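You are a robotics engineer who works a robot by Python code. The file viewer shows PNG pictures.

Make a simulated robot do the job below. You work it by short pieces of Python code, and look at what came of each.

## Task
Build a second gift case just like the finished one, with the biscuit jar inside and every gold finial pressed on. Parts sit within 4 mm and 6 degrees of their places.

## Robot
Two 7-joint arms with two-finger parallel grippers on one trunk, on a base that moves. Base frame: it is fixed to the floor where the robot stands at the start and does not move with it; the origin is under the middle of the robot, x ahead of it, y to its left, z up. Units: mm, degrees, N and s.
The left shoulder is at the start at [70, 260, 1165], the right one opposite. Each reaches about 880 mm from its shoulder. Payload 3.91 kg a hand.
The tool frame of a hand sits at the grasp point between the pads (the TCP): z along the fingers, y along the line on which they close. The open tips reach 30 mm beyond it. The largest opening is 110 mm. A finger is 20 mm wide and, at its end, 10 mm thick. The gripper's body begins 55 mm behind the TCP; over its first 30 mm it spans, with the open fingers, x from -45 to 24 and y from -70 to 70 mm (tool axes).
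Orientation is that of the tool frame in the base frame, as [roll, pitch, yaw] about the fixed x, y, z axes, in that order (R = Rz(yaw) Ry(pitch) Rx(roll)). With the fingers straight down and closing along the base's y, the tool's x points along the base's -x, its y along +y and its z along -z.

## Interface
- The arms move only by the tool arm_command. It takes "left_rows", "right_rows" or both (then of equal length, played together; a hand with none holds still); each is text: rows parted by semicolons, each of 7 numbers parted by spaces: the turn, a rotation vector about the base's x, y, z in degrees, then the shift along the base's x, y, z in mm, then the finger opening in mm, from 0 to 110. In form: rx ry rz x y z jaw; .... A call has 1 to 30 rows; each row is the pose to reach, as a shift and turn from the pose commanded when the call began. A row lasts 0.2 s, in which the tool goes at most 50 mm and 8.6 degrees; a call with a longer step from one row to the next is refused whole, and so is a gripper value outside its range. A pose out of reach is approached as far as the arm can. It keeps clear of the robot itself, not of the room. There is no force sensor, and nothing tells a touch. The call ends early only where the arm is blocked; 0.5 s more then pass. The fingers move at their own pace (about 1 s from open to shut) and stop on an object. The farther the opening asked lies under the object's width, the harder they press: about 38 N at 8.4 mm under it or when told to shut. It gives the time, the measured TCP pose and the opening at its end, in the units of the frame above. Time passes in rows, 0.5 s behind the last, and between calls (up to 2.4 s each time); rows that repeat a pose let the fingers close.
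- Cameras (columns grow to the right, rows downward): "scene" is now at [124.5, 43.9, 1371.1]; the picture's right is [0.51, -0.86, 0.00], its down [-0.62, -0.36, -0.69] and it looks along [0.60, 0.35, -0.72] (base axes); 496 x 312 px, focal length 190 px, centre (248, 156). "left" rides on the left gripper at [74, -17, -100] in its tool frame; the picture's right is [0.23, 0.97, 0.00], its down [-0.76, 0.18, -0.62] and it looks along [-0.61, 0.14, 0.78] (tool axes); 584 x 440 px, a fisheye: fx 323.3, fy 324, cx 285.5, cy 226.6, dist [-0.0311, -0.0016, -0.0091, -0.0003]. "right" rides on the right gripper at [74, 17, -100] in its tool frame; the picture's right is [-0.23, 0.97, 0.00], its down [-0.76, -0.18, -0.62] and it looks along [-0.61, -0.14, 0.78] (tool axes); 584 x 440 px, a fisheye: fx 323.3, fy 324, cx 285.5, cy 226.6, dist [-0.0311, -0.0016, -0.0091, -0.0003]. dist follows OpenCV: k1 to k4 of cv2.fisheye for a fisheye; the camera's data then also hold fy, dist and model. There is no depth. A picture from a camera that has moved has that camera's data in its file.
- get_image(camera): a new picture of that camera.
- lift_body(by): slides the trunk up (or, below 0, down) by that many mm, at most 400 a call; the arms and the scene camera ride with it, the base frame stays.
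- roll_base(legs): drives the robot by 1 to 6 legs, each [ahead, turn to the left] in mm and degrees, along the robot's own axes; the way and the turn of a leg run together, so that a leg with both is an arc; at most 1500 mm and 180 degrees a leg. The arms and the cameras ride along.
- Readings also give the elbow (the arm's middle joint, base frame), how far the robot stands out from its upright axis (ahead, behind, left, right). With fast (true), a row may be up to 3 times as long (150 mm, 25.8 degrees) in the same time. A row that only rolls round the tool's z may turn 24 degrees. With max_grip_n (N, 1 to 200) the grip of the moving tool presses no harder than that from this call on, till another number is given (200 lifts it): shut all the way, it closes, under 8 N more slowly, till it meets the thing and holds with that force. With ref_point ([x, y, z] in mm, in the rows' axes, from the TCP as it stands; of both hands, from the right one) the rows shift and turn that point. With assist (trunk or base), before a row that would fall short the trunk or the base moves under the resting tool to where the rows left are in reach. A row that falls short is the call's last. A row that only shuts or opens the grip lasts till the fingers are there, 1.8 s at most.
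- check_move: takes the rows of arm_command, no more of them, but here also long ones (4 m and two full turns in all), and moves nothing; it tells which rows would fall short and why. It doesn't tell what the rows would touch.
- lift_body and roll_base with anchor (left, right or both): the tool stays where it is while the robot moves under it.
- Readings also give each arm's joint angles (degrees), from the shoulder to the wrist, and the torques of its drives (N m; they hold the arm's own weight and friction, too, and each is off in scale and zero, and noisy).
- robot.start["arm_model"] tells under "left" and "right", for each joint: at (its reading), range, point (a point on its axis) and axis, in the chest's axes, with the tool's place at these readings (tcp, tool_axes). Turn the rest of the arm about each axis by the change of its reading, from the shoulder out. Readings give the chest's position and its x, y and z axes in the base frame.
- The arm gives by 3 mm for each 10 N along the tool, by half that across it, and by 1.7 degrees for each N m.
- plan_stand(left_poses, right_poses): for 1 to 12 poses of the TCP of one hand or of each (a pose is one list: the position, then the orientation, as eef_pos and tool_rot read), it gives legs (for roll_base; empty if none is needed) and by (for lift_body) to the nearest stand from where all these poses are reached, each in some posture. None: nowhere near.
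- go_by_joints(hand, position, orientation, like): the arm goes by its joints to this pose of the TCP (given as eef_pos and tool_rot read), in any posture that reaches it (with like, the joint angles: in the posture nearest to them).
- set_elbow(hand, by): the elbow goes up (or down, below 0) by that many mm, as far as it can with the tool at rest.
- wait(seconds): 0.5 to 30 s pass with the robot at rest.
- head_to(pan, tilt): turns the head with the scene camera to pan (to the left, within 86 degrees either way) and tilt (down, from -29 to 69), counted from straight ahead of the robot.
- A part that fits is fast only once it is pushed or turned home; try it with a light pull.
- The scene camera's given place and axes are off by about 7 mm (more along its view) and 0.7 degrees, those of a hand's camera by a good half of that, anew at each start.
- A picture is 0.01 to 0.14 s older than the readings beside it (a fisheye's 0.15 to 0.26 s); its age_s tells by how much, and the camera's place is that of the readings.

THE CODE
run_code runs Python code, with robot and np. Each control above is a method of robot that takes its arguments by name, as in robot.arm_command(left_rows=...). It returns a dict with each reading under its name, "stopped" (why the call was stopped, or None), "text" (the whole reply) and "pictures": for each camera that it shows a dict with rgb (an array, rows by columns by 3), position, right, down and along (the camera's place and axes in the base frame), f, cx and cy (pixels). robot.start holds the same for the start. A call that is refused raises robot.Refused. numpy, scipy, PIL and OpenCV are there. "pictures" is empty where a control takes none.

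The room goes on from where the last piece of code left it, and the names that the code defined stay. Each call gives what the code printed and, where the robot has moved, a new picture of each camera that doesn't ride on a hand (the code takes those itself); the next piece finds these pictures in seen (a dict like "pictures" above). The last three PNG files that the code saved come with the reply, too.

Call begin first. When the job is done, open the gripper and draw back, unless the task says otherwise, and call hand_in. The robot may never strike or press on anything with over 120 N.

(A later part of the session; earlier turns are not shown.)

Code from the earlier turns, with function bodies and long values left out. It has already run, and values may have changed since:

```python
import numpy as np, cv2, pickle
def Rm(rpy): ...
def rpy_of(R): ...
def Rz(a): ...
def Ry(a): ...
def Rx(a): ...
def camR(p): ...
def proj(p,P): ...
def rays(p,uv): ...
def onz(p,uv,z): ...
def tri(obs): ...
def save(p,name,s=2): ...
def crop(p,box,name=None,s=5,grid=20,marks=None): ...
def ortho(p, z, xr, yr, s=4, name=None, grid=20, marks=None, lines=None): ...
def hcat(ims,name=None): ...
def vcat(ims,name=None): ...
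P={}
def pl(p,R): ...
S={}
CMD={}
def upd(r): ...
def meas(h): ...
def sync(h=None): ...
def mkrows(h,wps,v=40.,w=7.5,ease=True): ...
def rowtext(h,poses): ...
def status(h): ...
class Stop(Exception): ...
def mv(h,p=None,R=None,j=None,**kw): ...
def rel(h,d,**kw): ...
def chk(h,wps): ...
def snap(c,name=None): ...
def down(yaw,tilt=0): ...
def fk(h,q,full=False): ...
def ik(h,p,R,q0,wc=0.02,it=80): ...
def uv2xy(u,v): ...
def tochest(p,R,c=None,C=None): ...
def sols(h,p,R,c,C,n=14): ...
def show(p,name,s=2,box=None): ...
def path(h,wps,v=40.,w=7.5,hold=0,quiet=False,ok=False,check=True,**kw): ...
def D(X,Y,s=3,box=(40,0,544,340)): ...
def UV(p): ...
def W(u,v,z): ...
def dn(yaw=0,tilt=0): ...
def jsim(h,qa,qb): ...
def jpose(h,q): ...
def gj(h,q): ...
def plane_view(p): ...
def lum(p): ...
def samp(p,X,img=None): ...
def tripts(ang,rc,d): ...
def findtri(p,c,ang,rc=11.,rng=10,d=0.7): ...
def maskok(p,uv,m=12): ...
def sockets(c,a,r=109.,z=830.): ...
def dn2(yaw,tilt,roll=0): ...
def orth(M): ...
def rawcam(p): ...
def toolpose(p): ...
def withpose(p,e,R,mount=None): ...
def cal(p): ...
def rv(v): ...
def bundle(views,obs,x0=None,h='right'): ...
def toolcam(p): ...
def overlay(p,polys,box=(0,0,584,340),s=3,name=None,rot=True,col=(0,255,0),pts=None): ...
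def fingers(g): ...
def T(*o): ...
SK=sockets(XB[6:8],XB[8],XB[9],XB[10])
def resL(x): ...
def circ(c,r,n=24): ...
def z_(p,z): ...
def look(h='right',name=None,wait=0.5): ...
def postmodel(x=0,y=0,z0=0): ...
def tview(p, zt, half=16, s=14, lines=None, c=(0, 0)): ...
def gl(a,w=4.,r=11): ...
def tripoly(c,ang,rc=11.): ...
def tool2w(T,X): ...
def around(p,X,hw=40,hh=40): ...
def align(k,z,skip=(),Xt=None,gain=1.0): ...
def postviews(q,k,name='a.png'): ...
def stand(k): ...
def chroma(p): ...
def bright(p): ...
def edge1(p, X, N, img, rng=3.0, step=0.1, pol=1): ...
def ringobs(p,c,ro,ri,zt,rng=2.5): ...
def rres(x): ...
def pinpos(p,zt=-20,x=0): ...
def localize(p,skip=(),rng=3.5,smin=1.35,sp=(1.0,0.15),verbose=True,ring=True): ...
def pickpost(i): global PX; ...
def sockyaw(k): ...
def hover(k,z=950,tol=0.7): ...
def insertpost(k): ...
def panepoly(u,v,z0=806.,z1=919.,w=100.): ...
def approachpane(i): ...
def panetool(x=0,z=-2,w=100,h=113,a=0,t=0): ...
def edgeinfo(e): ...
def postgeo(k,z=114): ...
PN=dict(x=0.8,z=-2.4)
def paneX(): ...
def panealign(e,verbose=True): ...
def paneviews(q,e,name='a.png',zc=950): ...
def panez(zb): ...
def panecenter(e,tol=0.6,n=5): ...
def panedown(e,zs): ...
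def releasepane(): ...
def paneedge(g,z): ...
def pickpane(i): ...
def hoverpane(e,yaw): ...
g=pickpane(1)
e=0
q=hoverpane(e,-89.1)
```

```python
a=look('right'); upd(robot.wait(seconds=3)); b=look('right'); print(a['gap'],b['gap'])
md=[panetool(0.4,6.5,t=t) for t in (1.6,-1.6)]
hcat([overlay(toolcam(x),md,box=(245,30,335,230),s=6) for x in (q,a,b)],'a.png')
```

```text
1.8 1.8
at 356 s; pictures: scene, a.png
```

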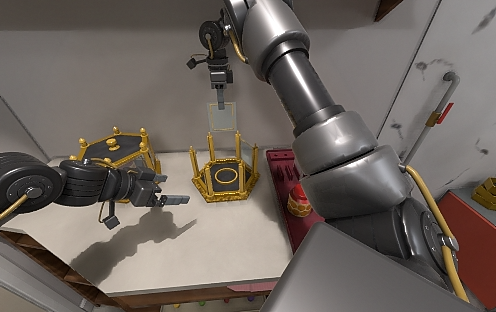

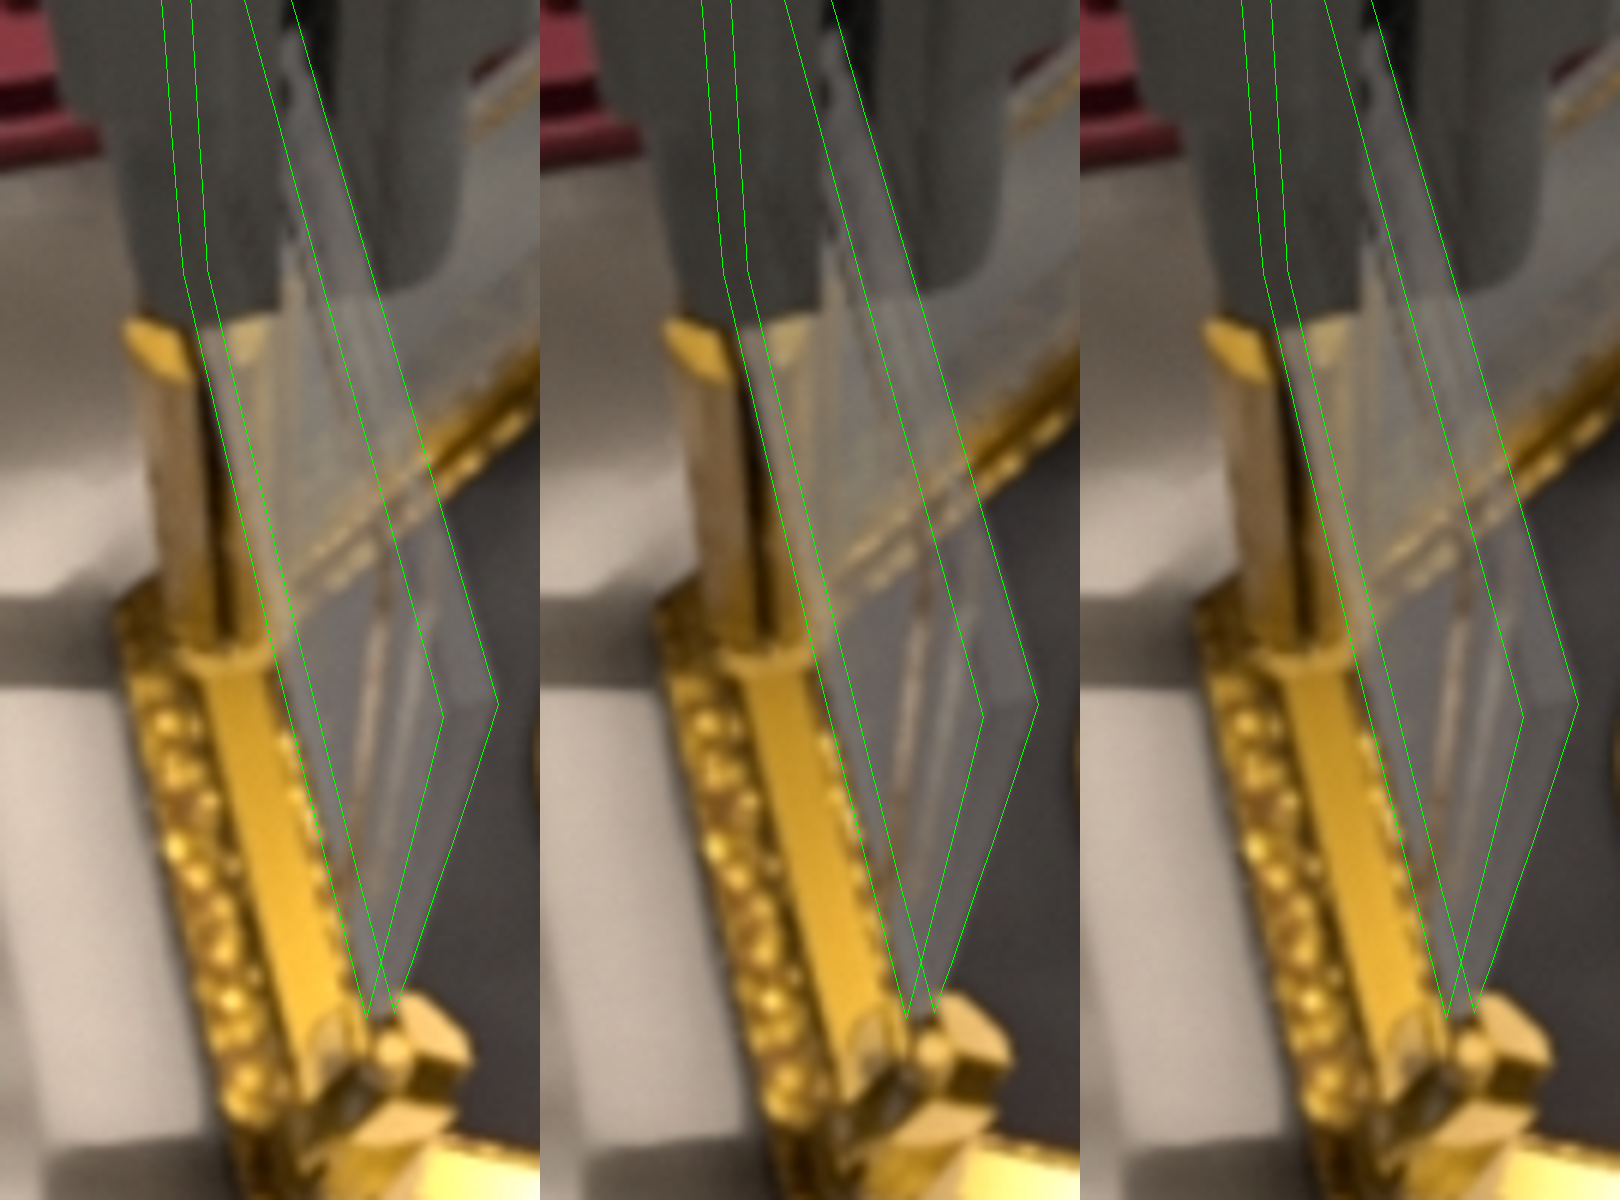

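```python
PN.update(x=0.5,z=6.5)
q,d=panecenter(e)
mv('right',z_(CMD['right'][0],panez(945)),v=4,hold=1,quiet=True)
q,d=panecenter(e)
paneviews(q,e,'a.png',zc=935)
q,ok=panedown(e,[939,932,922,908,892,876,860,845,833,828,824.5])
paneviews(q,e,'b.png',zc=880)
```

```text
pane err along -0.06 across 0.75  bottom above seat 133.3 rpy [-179.99    0.18  104.85]
  pane err along -0.39 across 0.97  bottom above seat 119.3 rpy [179.98   0.16 104.85]
  pane err along -0.58 across 0.36  bottom above seat 118.5 rpy [-179.94    0.17  104.81]
  pane err along -0.44 across 0.83  bottom above seat 112.6 rpy [179.96   0.19 104.84]
    zb 939 lag 1.0 [21.33, -7.85, -1.48, -5.45, 0.0, -0.04, 0.04]
  pane err along -0.10 across 0.24  bottom above seat 105.8 rpy [-179.99    0.16  104.83]
    zb 932 lag 1.2 [21.67, -8.35, -1.72, -5.4, -0.1, 0.09, 0.02]
  pane err along -0.27 across 0.55  bottom above seat 95.0 rpy [-179.95    0.17  104.86]
    zb 922 lag 0.4 [21.72, -7.6, -2.12, -5.79, -0.07, -0.04, 0.01]
  pane err along -0.49 across -0.69  bottom above seat 81.0 rpy [180.     0.19 104.88]
    zb 908 lag 0.4 [22.68, -6.7, -1.76, -5.81, -0.06, -0.04, -0.01]
  pane err along -0.54 across -0.15  bottom above seat 66.3 rpy [179.99   0.23 104.87]
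    zb 892 lag 1.7 [22.1, -6.46, -1.92, -4.76, -0.12, -0.03, 0.01]
  pane err along 0.85 across -0.58  bottom above seat 49.5 rpy [179.95   0.19 104.83]
    zb 876 lag 0.9 [22.7, -6.02, -2.39, -5.55, 0.05, 0.01, 0.07]
  pane err along -0.52 across -0.01  bottom above seat 34.1 rpy [-179.98    0.22  104.88]
    zb 860 lag 1.5 [23.32, -6.11, -2.72, -4.19, -0.05, -0.03, -0.02]
  pane err along -0.33 across -0.46  bottom above seat 18.7 rpy [-180.      0.18  104.89]
    zb 845 lag 1.1 [23.22, -5.72, -3.24, -4.89, -0.1, 0.06, 0.05]
  pane err along -0.22 across -0.30  bottom above seat 6.9 rpy [-179.95    0.2   104.88]
    zb 833 lag 1.3 [22.81, -5.87, -3.03, -5.11, -0.11, -0.06, 0.13]
  pane err along -0.05 across -0.37  bottom above seat 1.8 rpy [-180.      0.23  104.86]
    zb 828 lag 1.3 [22.71, -4.09, -2.86, -5.01, -0.02, -0.07, 0.06]
  pane err along -0.11 across -0.01  bottom above seat -0.5 rpy [-179.99    0.37  104.81]
    zb 824.5 lag 2.5 [22.15, -5.35, -2.83, -3.98, -0.05, -0.02, -0.02]
at 377 s; pictures: scene, a.png, b.png
```

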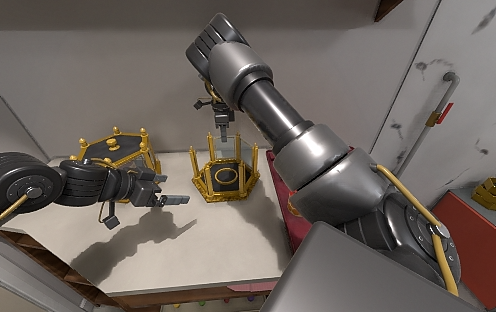

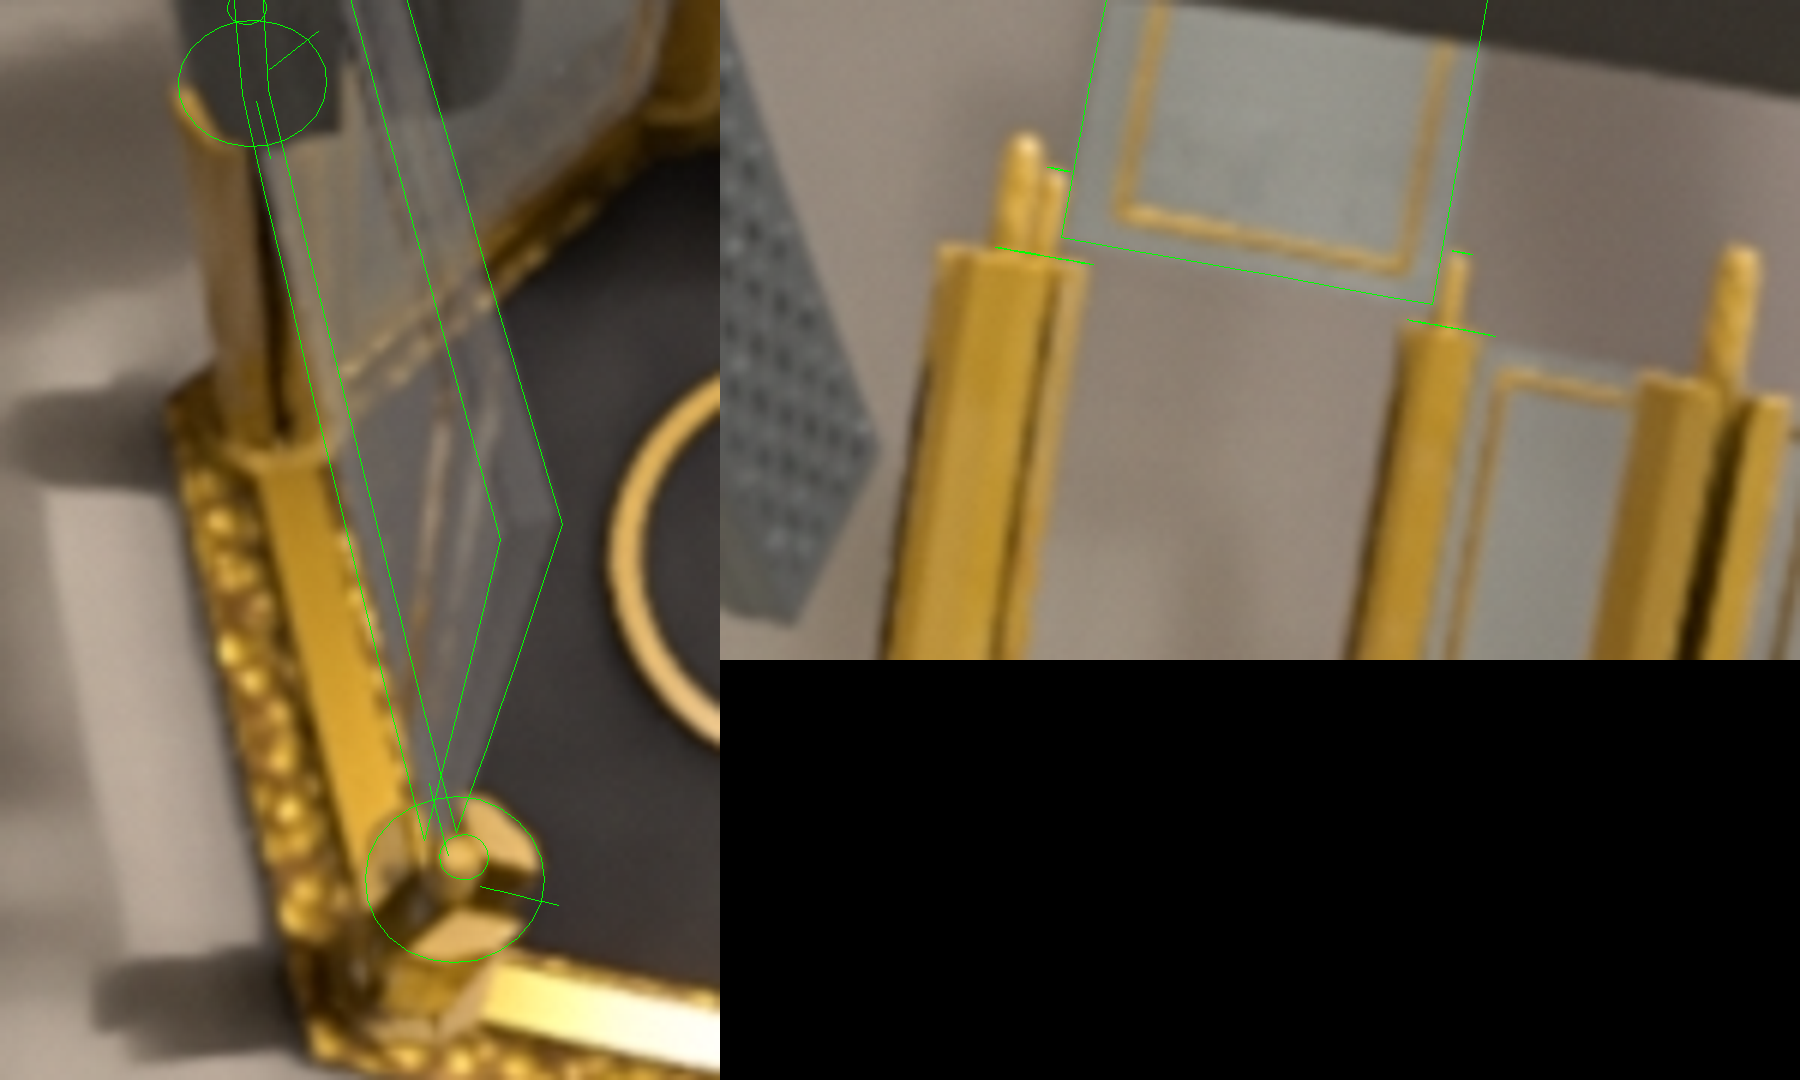

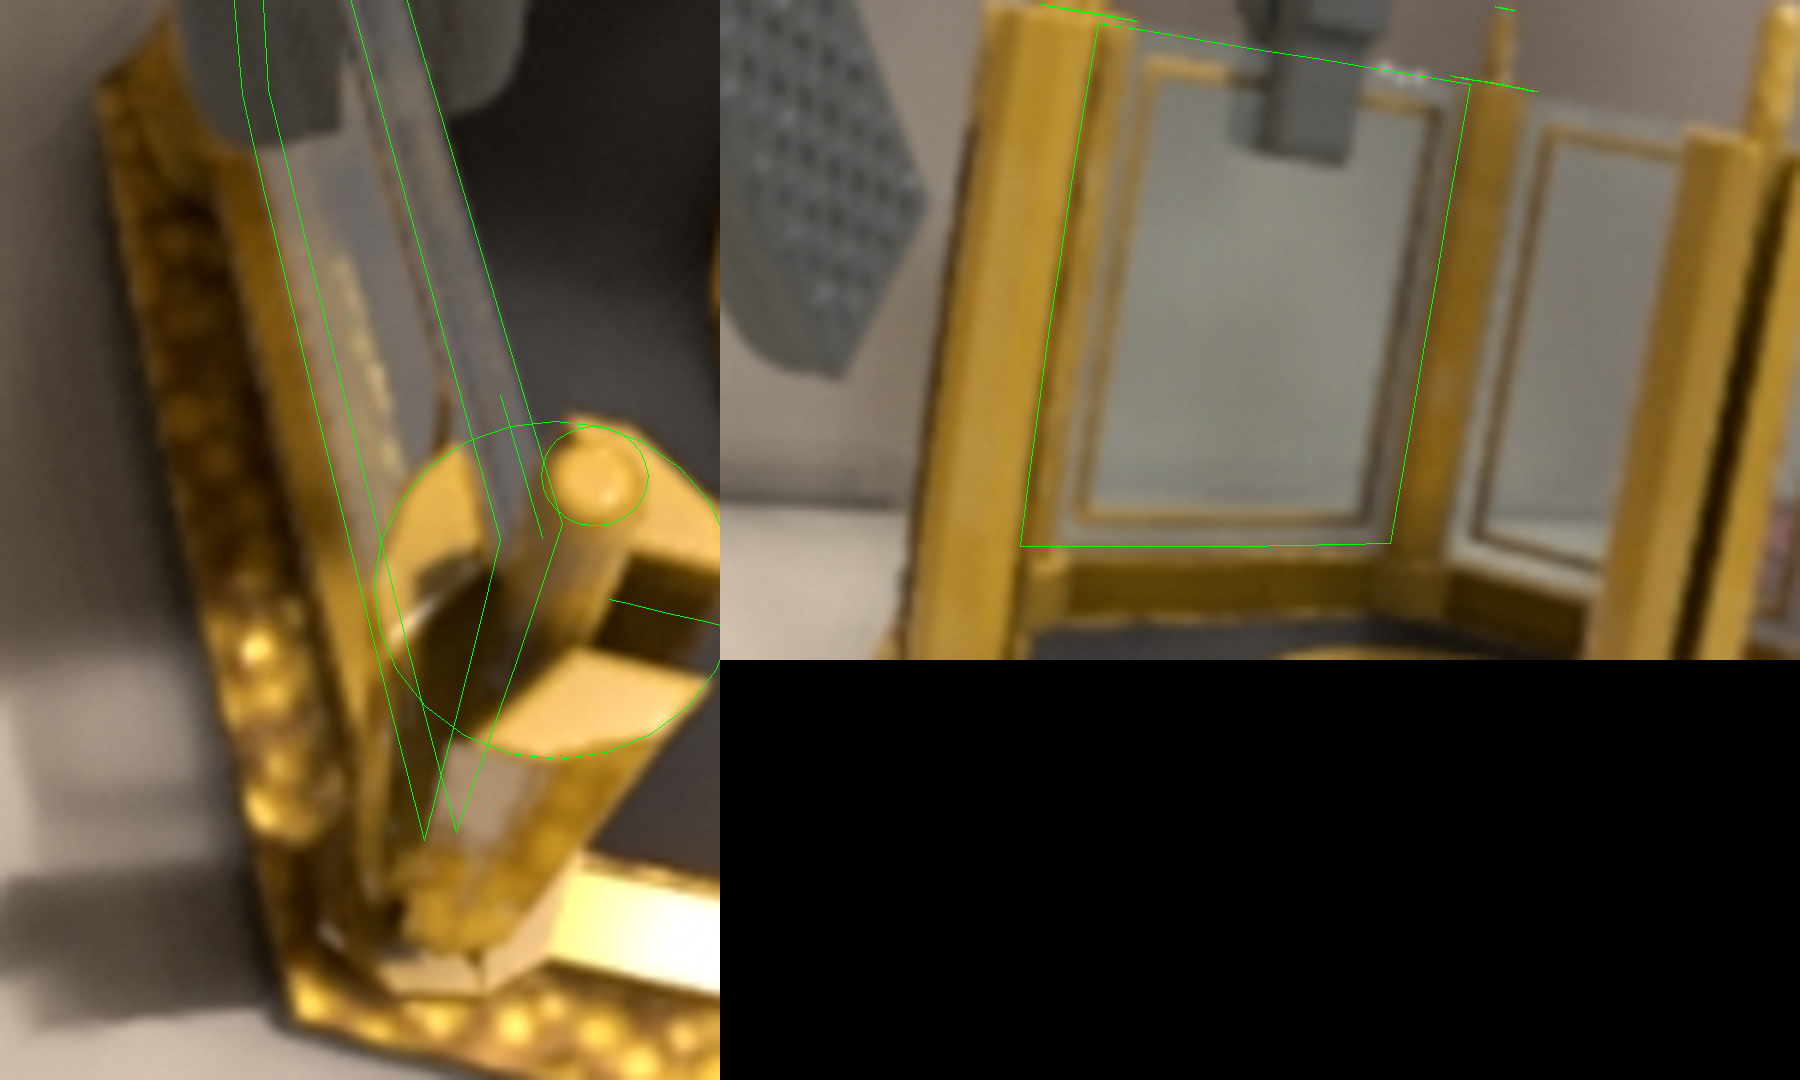

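```python
def pickpane(i):
    p=approachpane(i)
    mv('right',None,None,j=0,hold=3,quiet=True)
    g=look('right'); assert 1<g['gap']<4.5,g['gap']
    PN['z']=(g['tool'][0][2]+p['tool'][0][2])/2-919.3
    x,s=paneedge(g,PN['z']); PN['x']=x; print('  gap',g['gap'],PN,s,'by pose',-UV(g['tool'][0])[0]+799.6)
    ims=[g]
    for dz,v in ((8,2),(14,3),(25,5)):
        rel('right',[0,0,dz],v=v); ims.append(look('right',wait=0)); print('   ',S['right_joint torques'])
    mv('right',z_(CMD['right'][0],1100),v=25,quiet=True); ims.append(look('right',wait=0))
    return hcat([overlay(toolcam(x),[panetool(PN['x'],PN['z'],t=t) for t in (1.6,-1.6)],box=(245,45,305,160),s=6) for x in ims])
releasepane()
pickpane(2).save('a.png')
```

```text
above err [-2.87 -2.63]
  err [ 0.45  0.04 -2.85] [179.81   0.13  14.17]
  gap 2.1 {'x': np.float64(1.0999999999999783), 'z': np.float64(-3.037534564292855)} [39.79 40.2  40.95] by pose 0.8785338577848734
right t=387 pos [726.4 389.9 924.9] err [-0.19 -2.3  -0.1 ] rerr [-0.22  0.05  0.25] gap 2.1 q [131.6  20.3 109.6 107.6  44.5  27.    3.2]
    [14.12, -10.07, -4.02, -4.31, -0.02, -0.03, -0.09]
right t=389 pos [726.4 389.4 939.3] err [-0.19 -2.8   0.3 ] rerr [-0.32  0.02 -0.05] gap 2.1 q [133.   19.5 108.4 107.2  45.1  29.    3.6]
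    [13.74, -11.35, -4.17, -3.67, -0.03, 0.12, 0.05]
right t=390 pos [726.4 392.4 965.1] err [-0.19  0.2   1.1 ] rerr [-0.32  0.02 -0.05] gap 2.1 q [135.4  17.8 106.5 106.8  46.   32.2   4.3]
    [13.05, -12.07, -4.33, -3.5, -0.12, 0.09, 0.11]
at 392 s; pictures: scene, a.png
```

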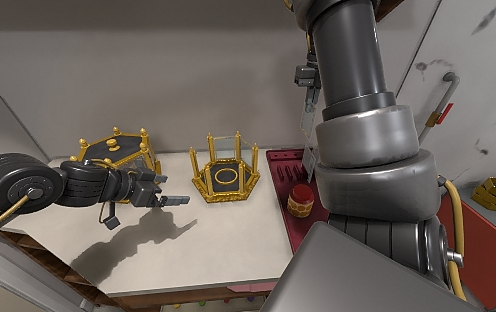

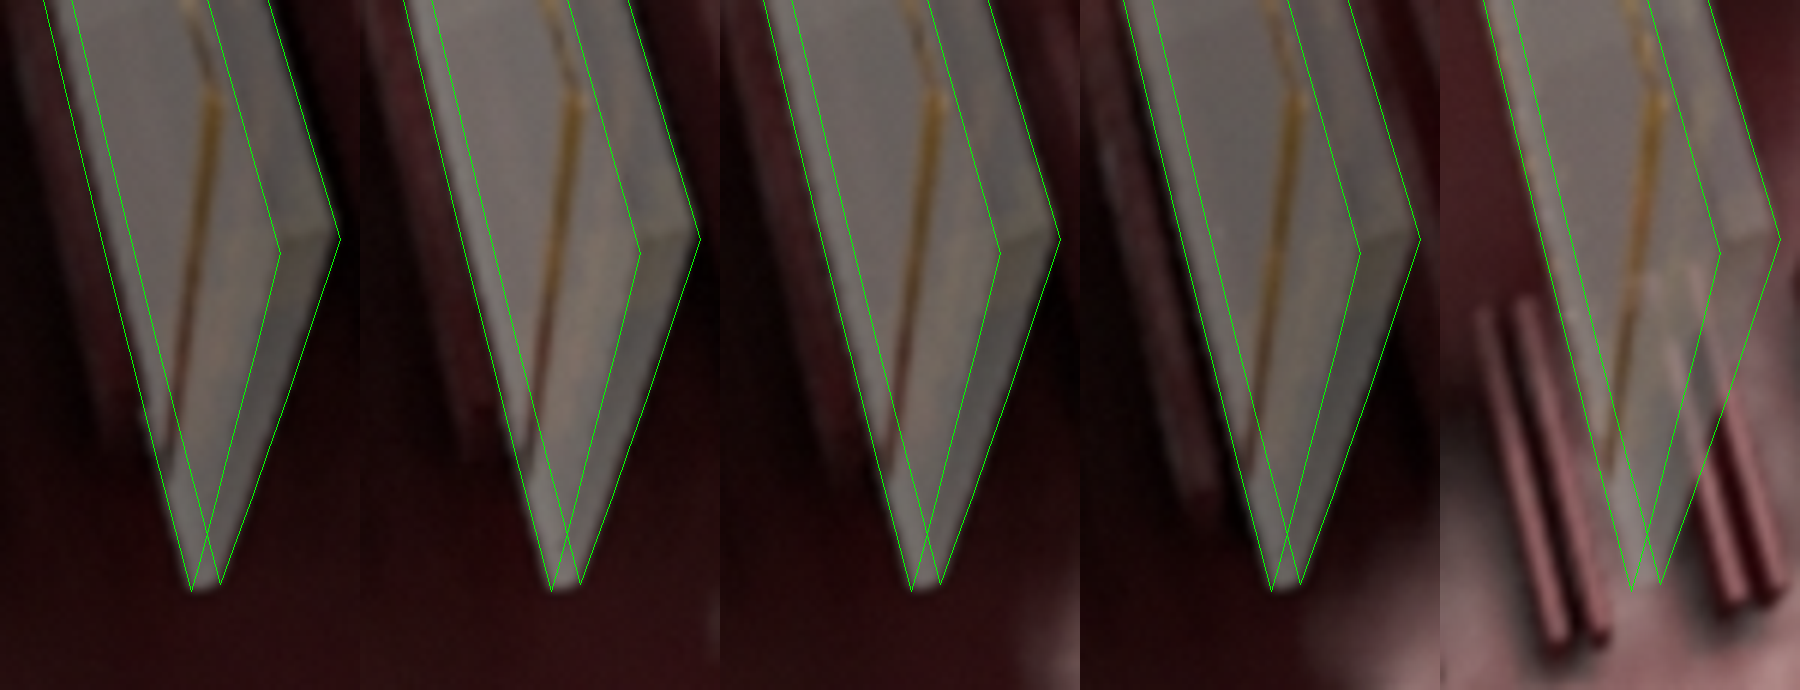

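```python
e=1; q=hoverpane(e,-209.1)
paneviews(q,e,'a.png')
```

```text
loc [] ring 37 corr [-1.16 -0.28 -0.5 ] [-0.05  0.09 -0.03] medres 0.21
  pane err along -1.28 across 0.70  bottom above seat 157.5 rpy [179.93  -0.04 -14.74]
  pane err along 0.45 across 0.45  bottom above seat 140.7 rpy [179.96  -0.03 -14.74]
at 396 s; pictures: scene, a.png
```

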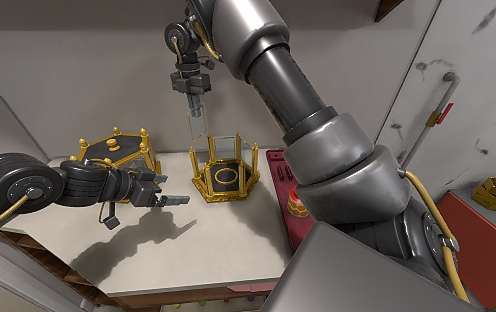

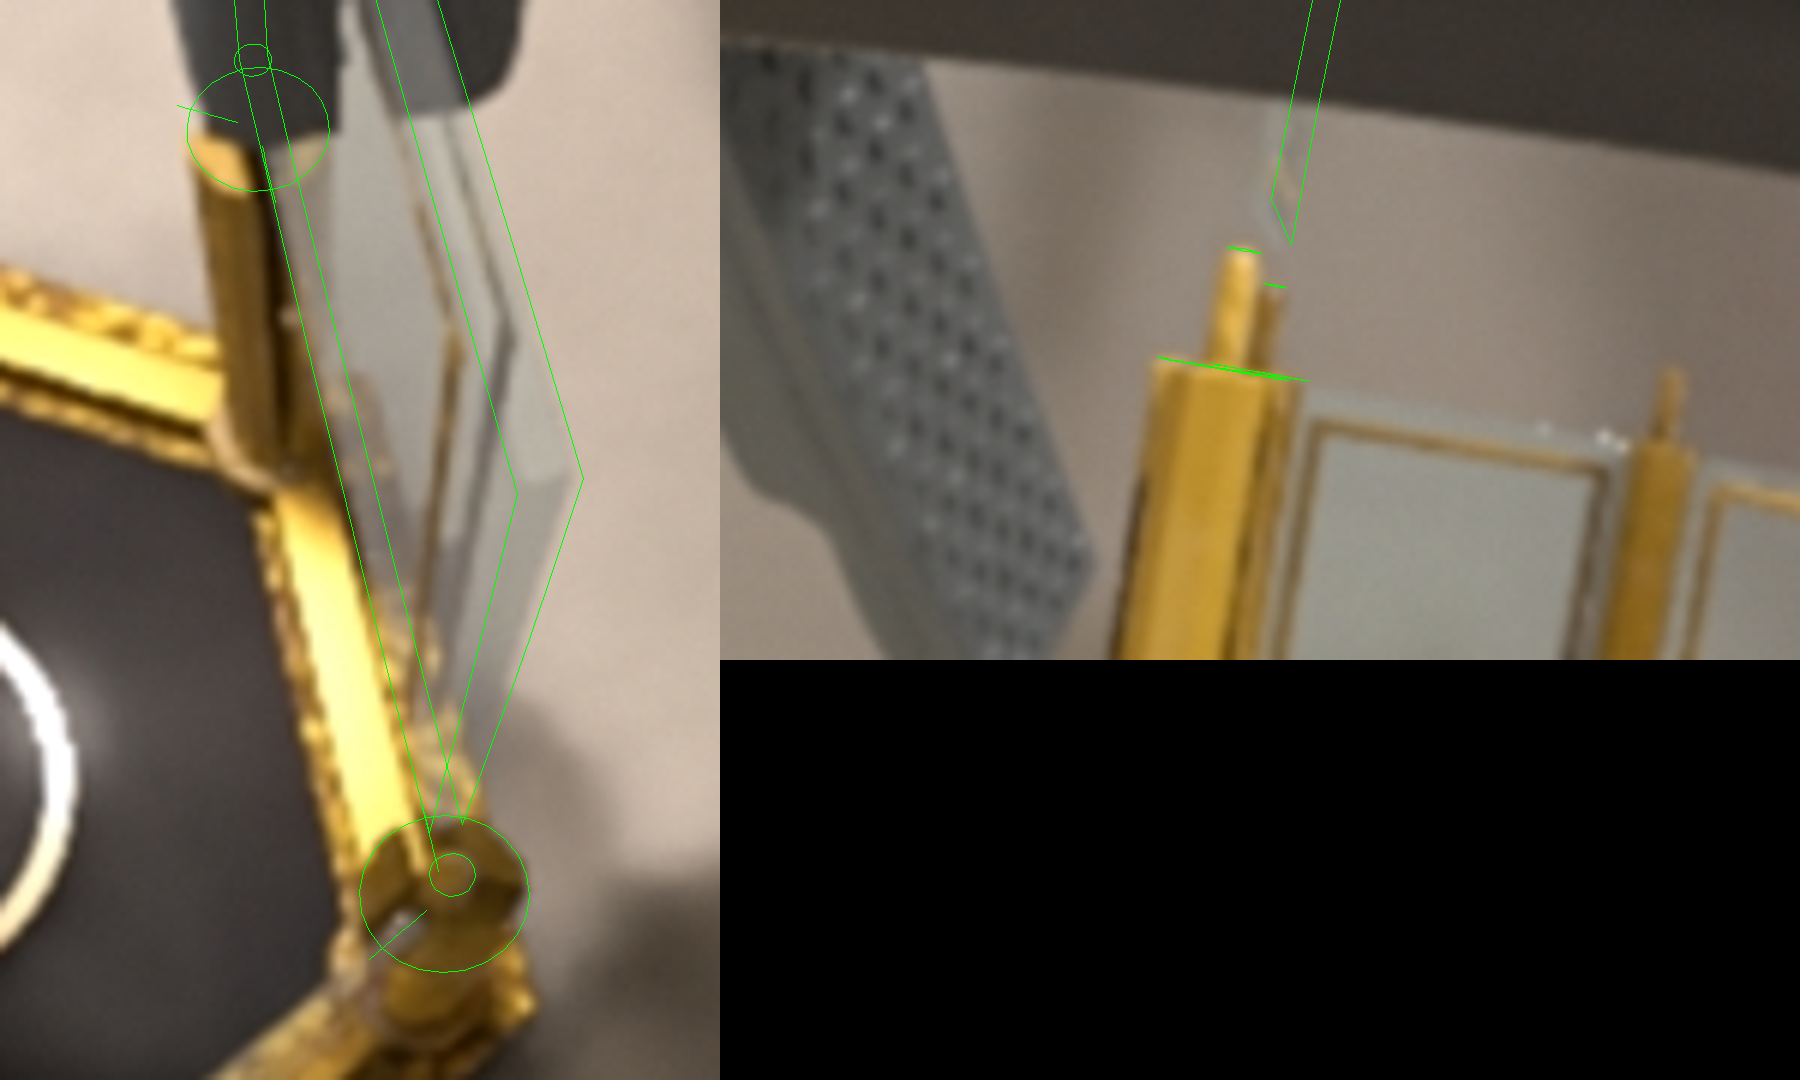

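```python
def insertpane(e):
    mv('right',z_(CMD['right'][0],panez(945)),v=4,hold=1,quiet=True)
    q,d=panecenter(e)
    q,ok=panedown(e,[939,932,922,908,892,876,860,845,833,828])
    if not ok: paneviews(q,e,'b.png',zc=920); raise Stop('pane lags')
    q,ok=panedown(e,[824.5]); h=tool2w(q['tool'],paneX())[0][2]-SK[0][2]
    paneviews(q,e,'b.png',zc=885)
    if h>1.8: raise Stop('not seated')
    releasepane()
insertpane(e)
mv('right',W(800,380,1020),dn(-185),quiet=True)
pickpane(3).save('a.png')
```

```text
pane err along 0.63 across 1.66  bottom above seat 118.2 rpy [179.95  -0.05 -14.75]
  pane err along 0.30 across 1.79  bottom above seat 118.1 rpy [179.95  -0.02 -14.75]
  pane err along -0.18 across -0.05  bottom above seat 118.1 rpy [179.95  -0.05 -14.72]
  pane err along -0.56 across 0.29  bottom above seat 112.1 rpy [179.95  -0.08 -14.77]
    zb 939 lag 0.5 [23.11, -4.03, -1.89, -5.93, -0.08, -0.13, -0.06]
  pane err along 0.03 across -0.38  bottom above seat 105.9 rpy [179.93  -0.05 -14.76]
    zb 932 lag 1.3 [22.94, -5.24, -2.74, -5.78, -0.08, 0.01, 0.01]
  pane err along -0.17 across -0.61  bottom above seat 95.9 rpy [-179.98   -0.08  -14.75]
    zb 922 lag 1.4 [23.78, -5.12, -2.6, -4.38, -0.11, 0.01, 0.06]
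  pane err along -0.31 across 0.20  bottom above seat 81.6 rpy [179.96  -0.06 -14.72]
    zb 908 lag 1.0 [23.43, -4.23, -3.27, -5.27, -0.13, 0.02, 0.01]
  pane err along 0.47 across -0.65  bottom above seat 65.4 rpy [-179.97   -0.06  -14.73]
    zb 892 lag 0.9 [23.39, -3.9, -3.28, -4.87, -0.06, 0.06, 0.09]
  pane err along 0.29 across -0.18  bottom above seat 49.5 rpy [179.96  -0.   -14.78]
    zb 876 lag 0.9 [23.57, -4.21, -3.07, -5.56, -0.11, 0.01, -0.12]
  pane err along 0.32 across 0.49  bottom above seat 34.0 rpy [179.98  -0.03 -14.74]
    zb 860 lag 1.5 [24.02, -2.59, -3.66, -4.24, -0.02, -0.08, 0.01]
  pane err along -0.80 across 0.21  bottom above seat 18.6 rpy [179.98  -0.05 -14.74]
    zb 845 lag 1.1 [23.83, -3.85, -3.39, -4.14, 0.01, 0.0, 0.0]
  pane err along -0.93 across 0.12  bottom above seat 7.3 rpy [180.    -0.05 -14.71]
    zb 833 lag 1.7 [23.18, -2.69, -3.25, -4.83, -0.04, -0.04, -0.03]
  pane err along 0.24 across 0.18  bottom above seat 1.7 rpy [179.97  -0.01 -14.77]
    zb 828 lag 1.1 [24.2, -2.9, -4.11, -4.25, -0.15, -0.12, 0.09]
  pane err along 0.05 across 0.16  bottom above seat 0.3 rpy [-179.93    0.1   -14.68]
    zb 824.5 lag 3.2 [21.96, -2.45, -2.69, -4.11, -0.05, -0.16, -0.06]
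  above err [0.01 0.2 ]
  err [-0.84 -2.25 -0.95] [-179.81    0.11   14.21]
  err [-0.97  0.9  -0.56] [-179.84    0.11   14.21]
  gap 2.1 {'x': np.float64(1.199999999999978), 'z': np.float64(-0.9441988091930398)} [38.89 37.52 36.12] by pose 1.6971865457002195
right t=430 pos [732.6 357.  926. ] err [-1.21 -1.55  1.  ] rerr [0.07 0.12 0.05] gap 2.1 q [120.9  22.2  96.1 104.2  64.8  23.2   5.3]
    [13.92, -9.44, -6.05, -2.83, 0.32, -0.15, -0.01]
right t=432 pos [733.4 357.2 940. ] err [-0.41 -1.35  1.  ] rerr [0.05 0.22 0.25] gap 2.1 q [122.4  21.8  94.8 103.8  65.5  24.9   5.7]
    [14.34, -9.83, -5.5, -3.48, 0.08, -0.07, 0.04]
right t=433 pos [731.8 358.  963.6] err [-2.01 -0.55 -0.4 ] rerr [0.14 0.24 0.25] gap 2.1 q [124.9  20.7  92.5 103.1  66.7  27.9   6.4]
    [14.04, -9.73, -6.26, -3.83, -0.01, -0.06, 0.04]
at 435 s; pictures: scene, b.png, a.png
```

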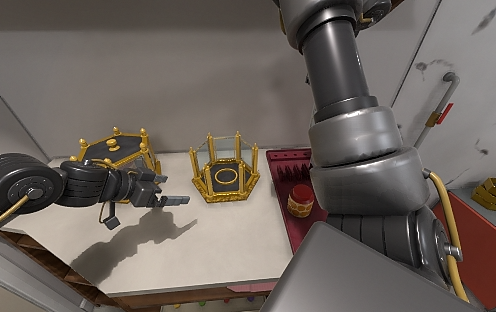

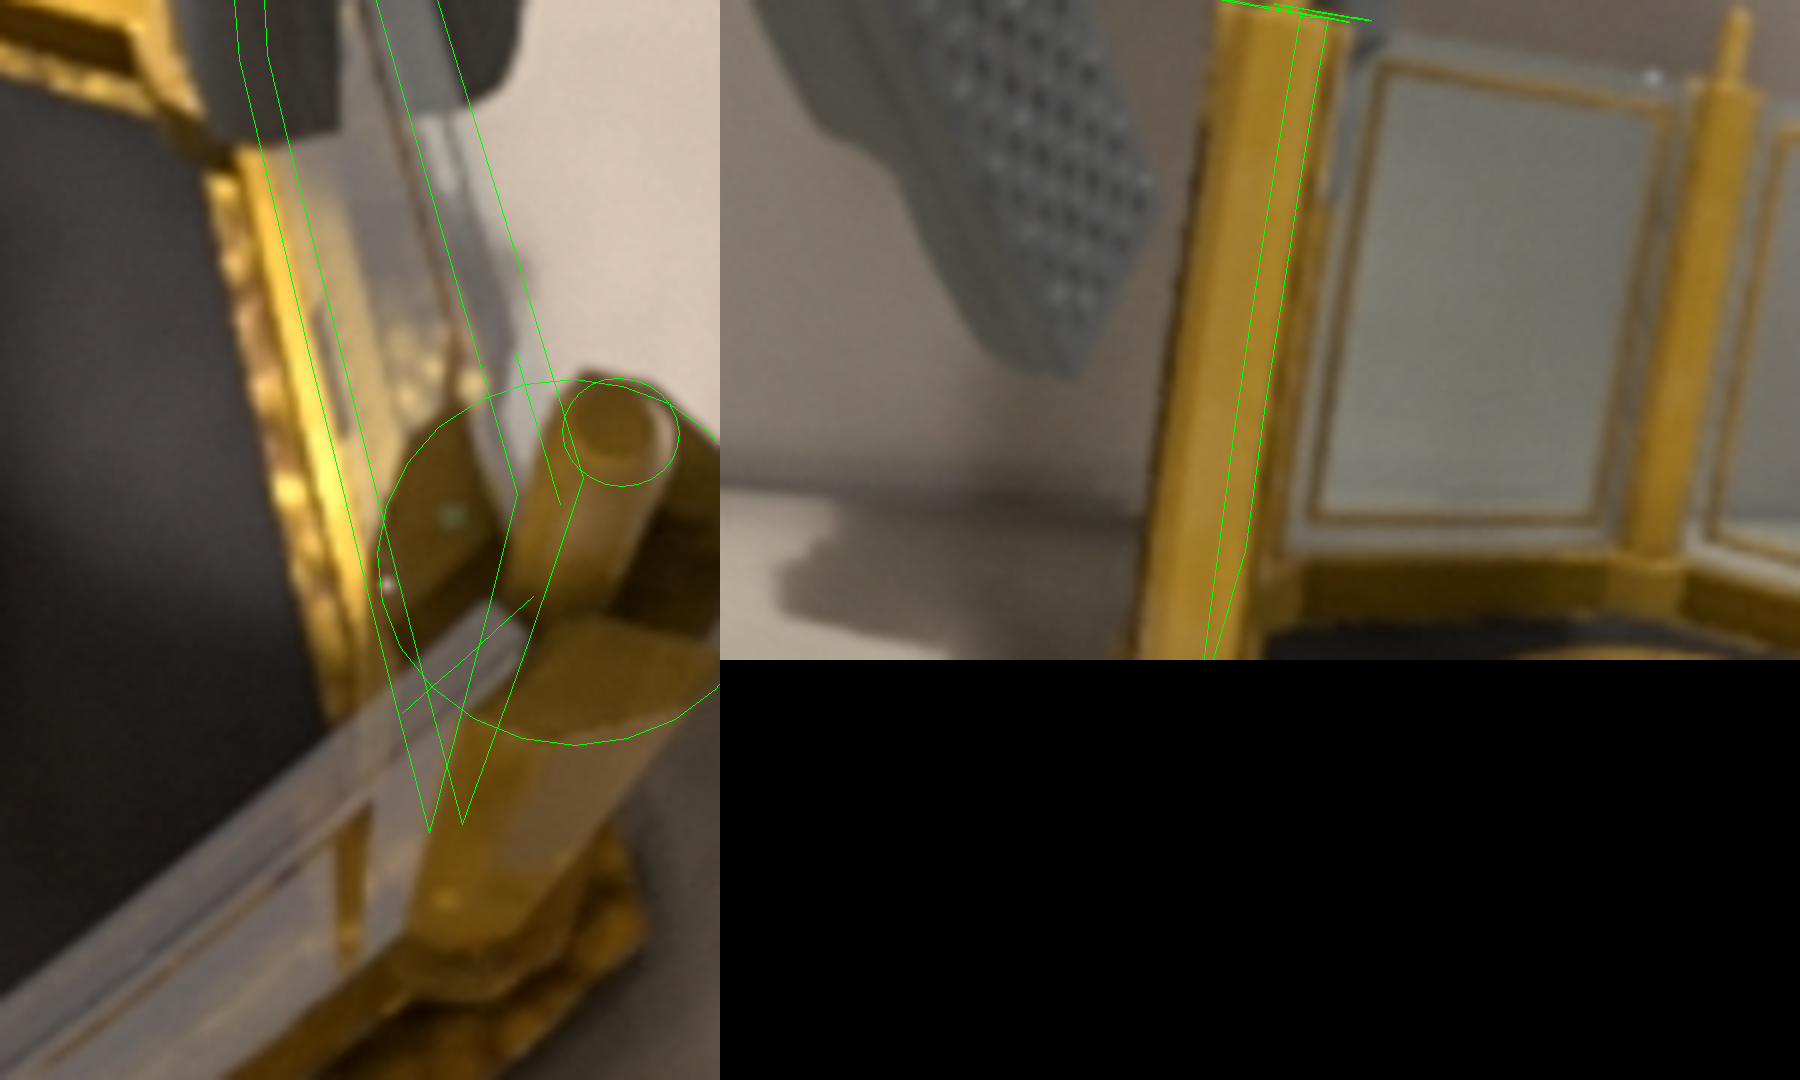

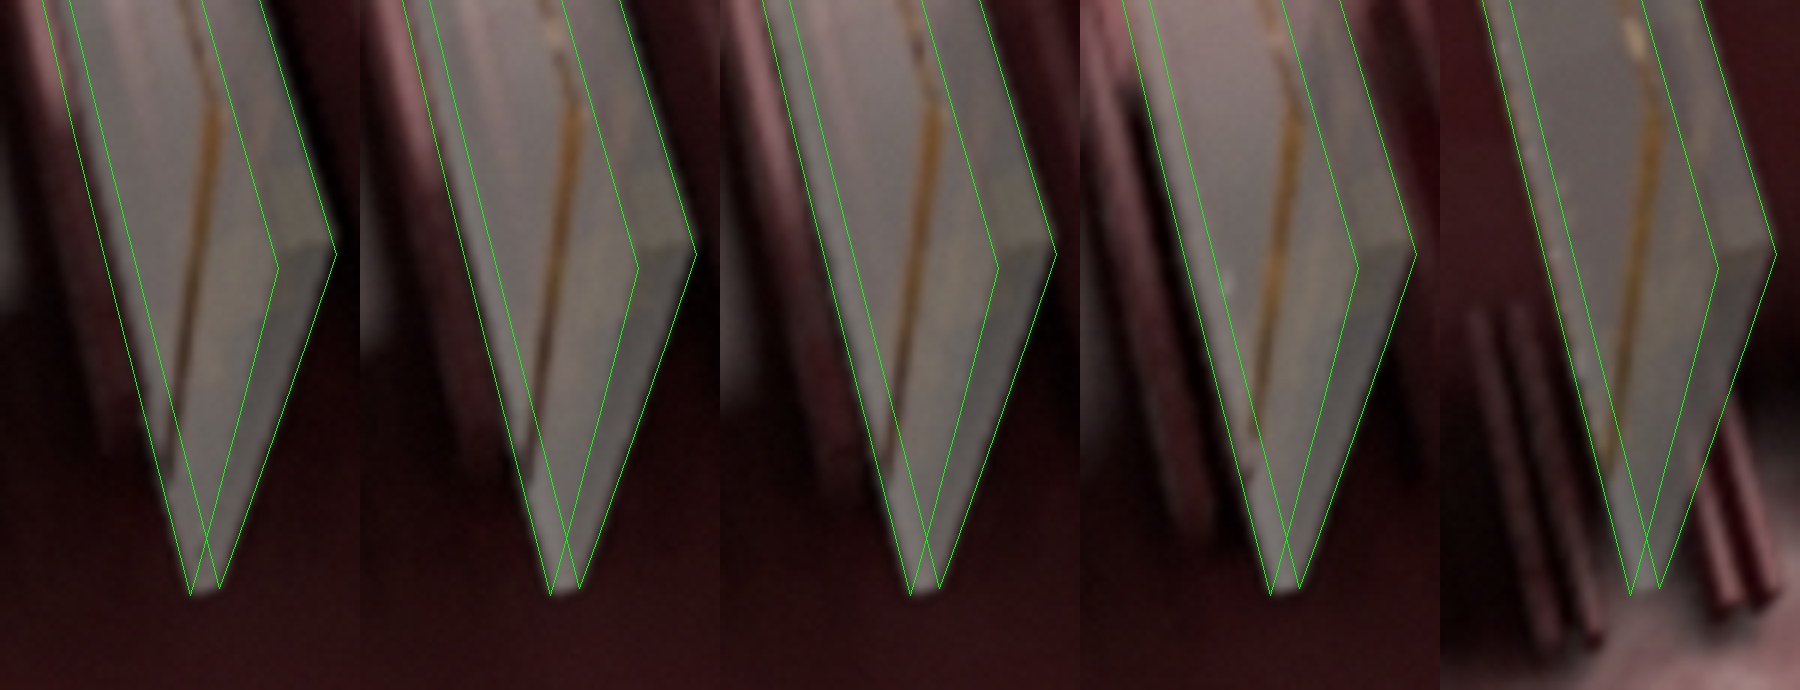

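```python
PN['z']=-2.0
e=4; q=hoverpane(e,-209.1)
paneviews(q,e,'a.png')
```

```text
loc [] ring 36 corr [ 0.72  0.27 -0.35] [ 0.02 -0.06 -0.02] medres 0.24
  pane err along 0.13 across 2.16  bottom above seat 157.5 rpy [179.81  -0.2  -14.74]
  pane err along 0.65 across 0.91  bottom above seat 140.3 rpy [179.79  -0.11 -14.71]
at 438 s; pictures: scene, a.png
```

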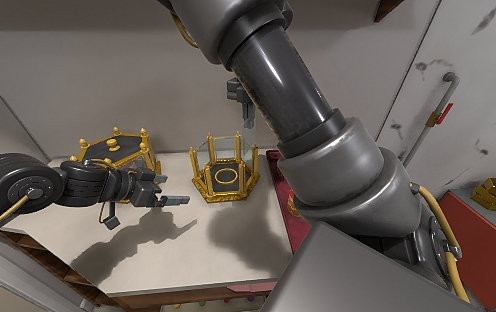

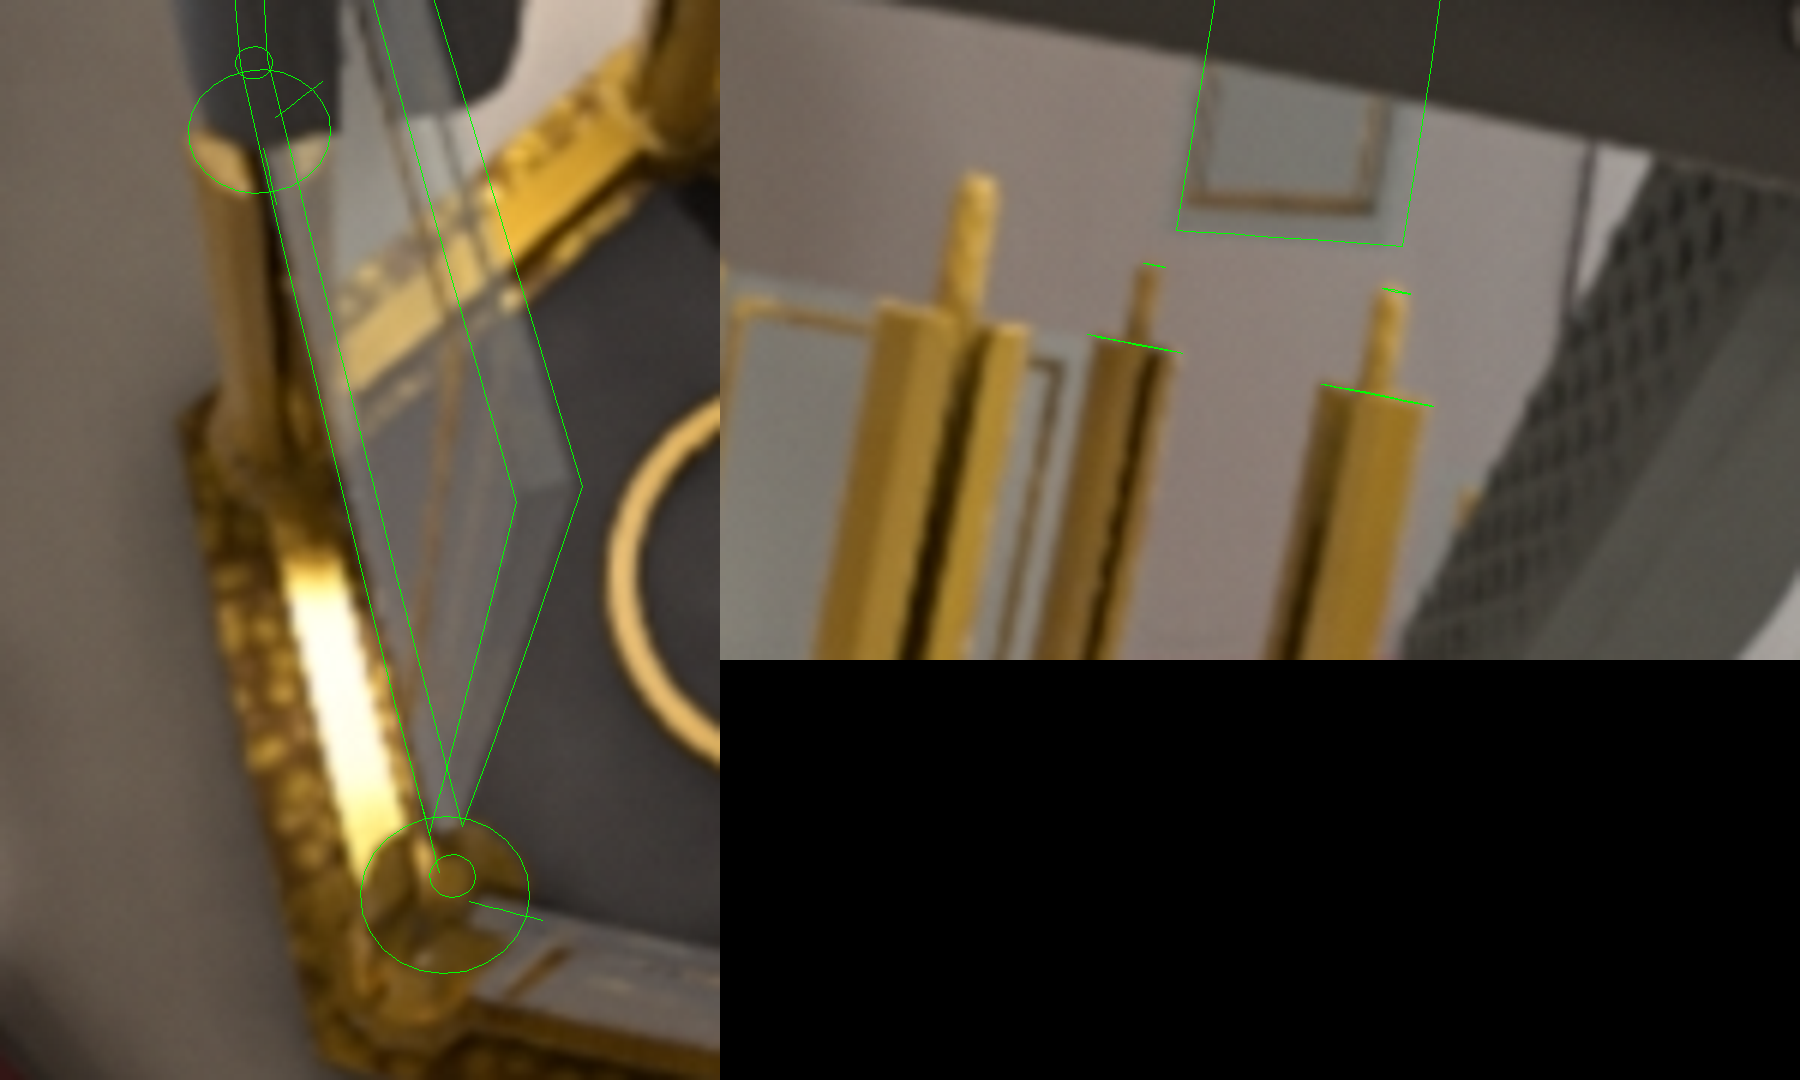

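```python
insertpane(e)
mv('right',W(790,300,1020),dn(-185),quiet=True)
pickpane(4).save('a.png')
```

```text
pane err along -0.22 across 0.96  bottom above seat 118.9 rpy [179.74  -0.16 -14.76]
  pane err along 0.10 across 0.78  bottom above seat 118.6 rpy [179.74  -0.16 -14.77]
  pane err along 0.06 across 0.82  bottom above seat 118.5 rpy [179.75  -0.12 -14.75]
  pane err along -0.11 across -0.55  bottom above seat 118.3 rpy [179.82  -0.16 -14.79]
  pane err along 0.62 across -0.64  bottom above seat 113.0 rpy [179.83  -0.14 -14.74]
    zb 939 lag 1.4 [16.2, -4.61, -3.87, -4.54, -0.07, 0.0, 0.04]
  pane err along 0.45 across -0.04  bottom above seat 105.6 rpy [179.78  -0.12 -14.75]
    zb 932 lag 1.0 [17.27, -4.35, -4.82, -3.99, -0.1, -0.02, 0.05]
  pane err along -0.42 across 0.03  bottom above seat 94.6 rpy [179.77  -0.13 -14.76]
    zb 922 lag -0.0 [17.11, -3.95, -4.72, -4.6, -0.04, -0.14, 0.08]
  pane err along 0.53 across 0.92  bottom above seat 81.4 rpy [179.71  -0.16 -14.78]
    zb 908 lag 0.8 [17.38, -4.3, -4.76, -4.18, 0.04, 0.02, -0.01]
  pane err along 0.55 across 0.18  bottom above seat 65.6 rpy [179.82  -0.14 -14.71]
    zb 892 lag 1.0 [17.57, -4.04, -5.35, -4.07, 0.01, -0.06, 0.01]
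  pane err along 0.72 across 0.04  bottom above seat 49.8 rpy [179.77  -0.17 -14.75]
    zb 876 lag 1.2 [17.46, -4.15, -5.66, -3.66, -0.09, 0.04, -0.01]
  pane err along -0.78 across 0.49  bottom above seat 33.3 rpy [179.79  -0.17 -14.71]
    zb 860 lag 0.7 [18.28, -3.8, -5.58, -4.01, 0.05, 0.04, 0.09]
  pane err along -0.25 across 0.40  bottom above seat 19.3 rpy [179.79  -0.16 -14.73]
    zb 845 lag 1.7 [18.3, -4.52, -5.7, -3.23, -0.07, -0.06, 0.09]
  pane err along 0.50 across -0.40  bottom above seat 7.6 rpy [179.73  -0.15 -14.73]
    zb 833 lag 2.0 [17.93, -3.02, -5.39, -3.24, -0.21, 0.01, -0.02]
  pane err along 0.04 across -0.20  bottom above seat 2.2 rpy [179.82  -0.15 -14.72]
    zb 828 lag 1.6 [18.22, -4.82, -5.29, -2.8, -0.12, -0.08, 0.03]
  pane err along 0.17 across -0.40  bottom above seat 0.9 rpy [179.93   0.1  -14.64]
    zb 824.5 lag 3.8 [16.07, -3.9, -3.67, -2.14, -0.04, -0.03, -0.02]
  above err [-2.12  0.05]
  err [-0.68 -0.6  -1.63] [179.92   0.2   14.03]
  gap 2.1 {'x': np.float64(1.7999999999999758), 'z': np.float64(-1.9758085067180673)} [39.11 39.75 38.47] by pose 1.5166260590024194
right t=473 pos [742.4 322.7 924.9] err [-0.79 -1.8  -0.1 ] rerr [ 0.05  0.22 -0.25] gap 2.1 q [124.6  27.   96.4 102.   60.7  25.2   1.9]
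    [12.58, -11.64, -5.41, -2.77, -0.32, 0.01, -0.13]
right t=474 pos [743.3 323.  940.8] err [ 0.11 -1.5   1.8 ] rerr [-0.05  0.19 -0.15] gap 2.1 q [126.1  26.2  94.9 101.6  61.4  27.1   2.4]
    [12.04, -11.2, -5.53, -3.55, -0.05, 0.06, 0.04]
right t=475 pos [742.2 324.1 966.2] err [-0.99 -0.4   2.2 ] rerr [-0.05  0.19 -0.15] gap 2.1 q [129.2  24.9  93.2 101.1  61.3  30.4   2.8]
    [12.09, -11.56, -5.07, -4.12, 0.01, 0.02, 0.14]
at 477 s; pictures: scene, b.png, a.png
```

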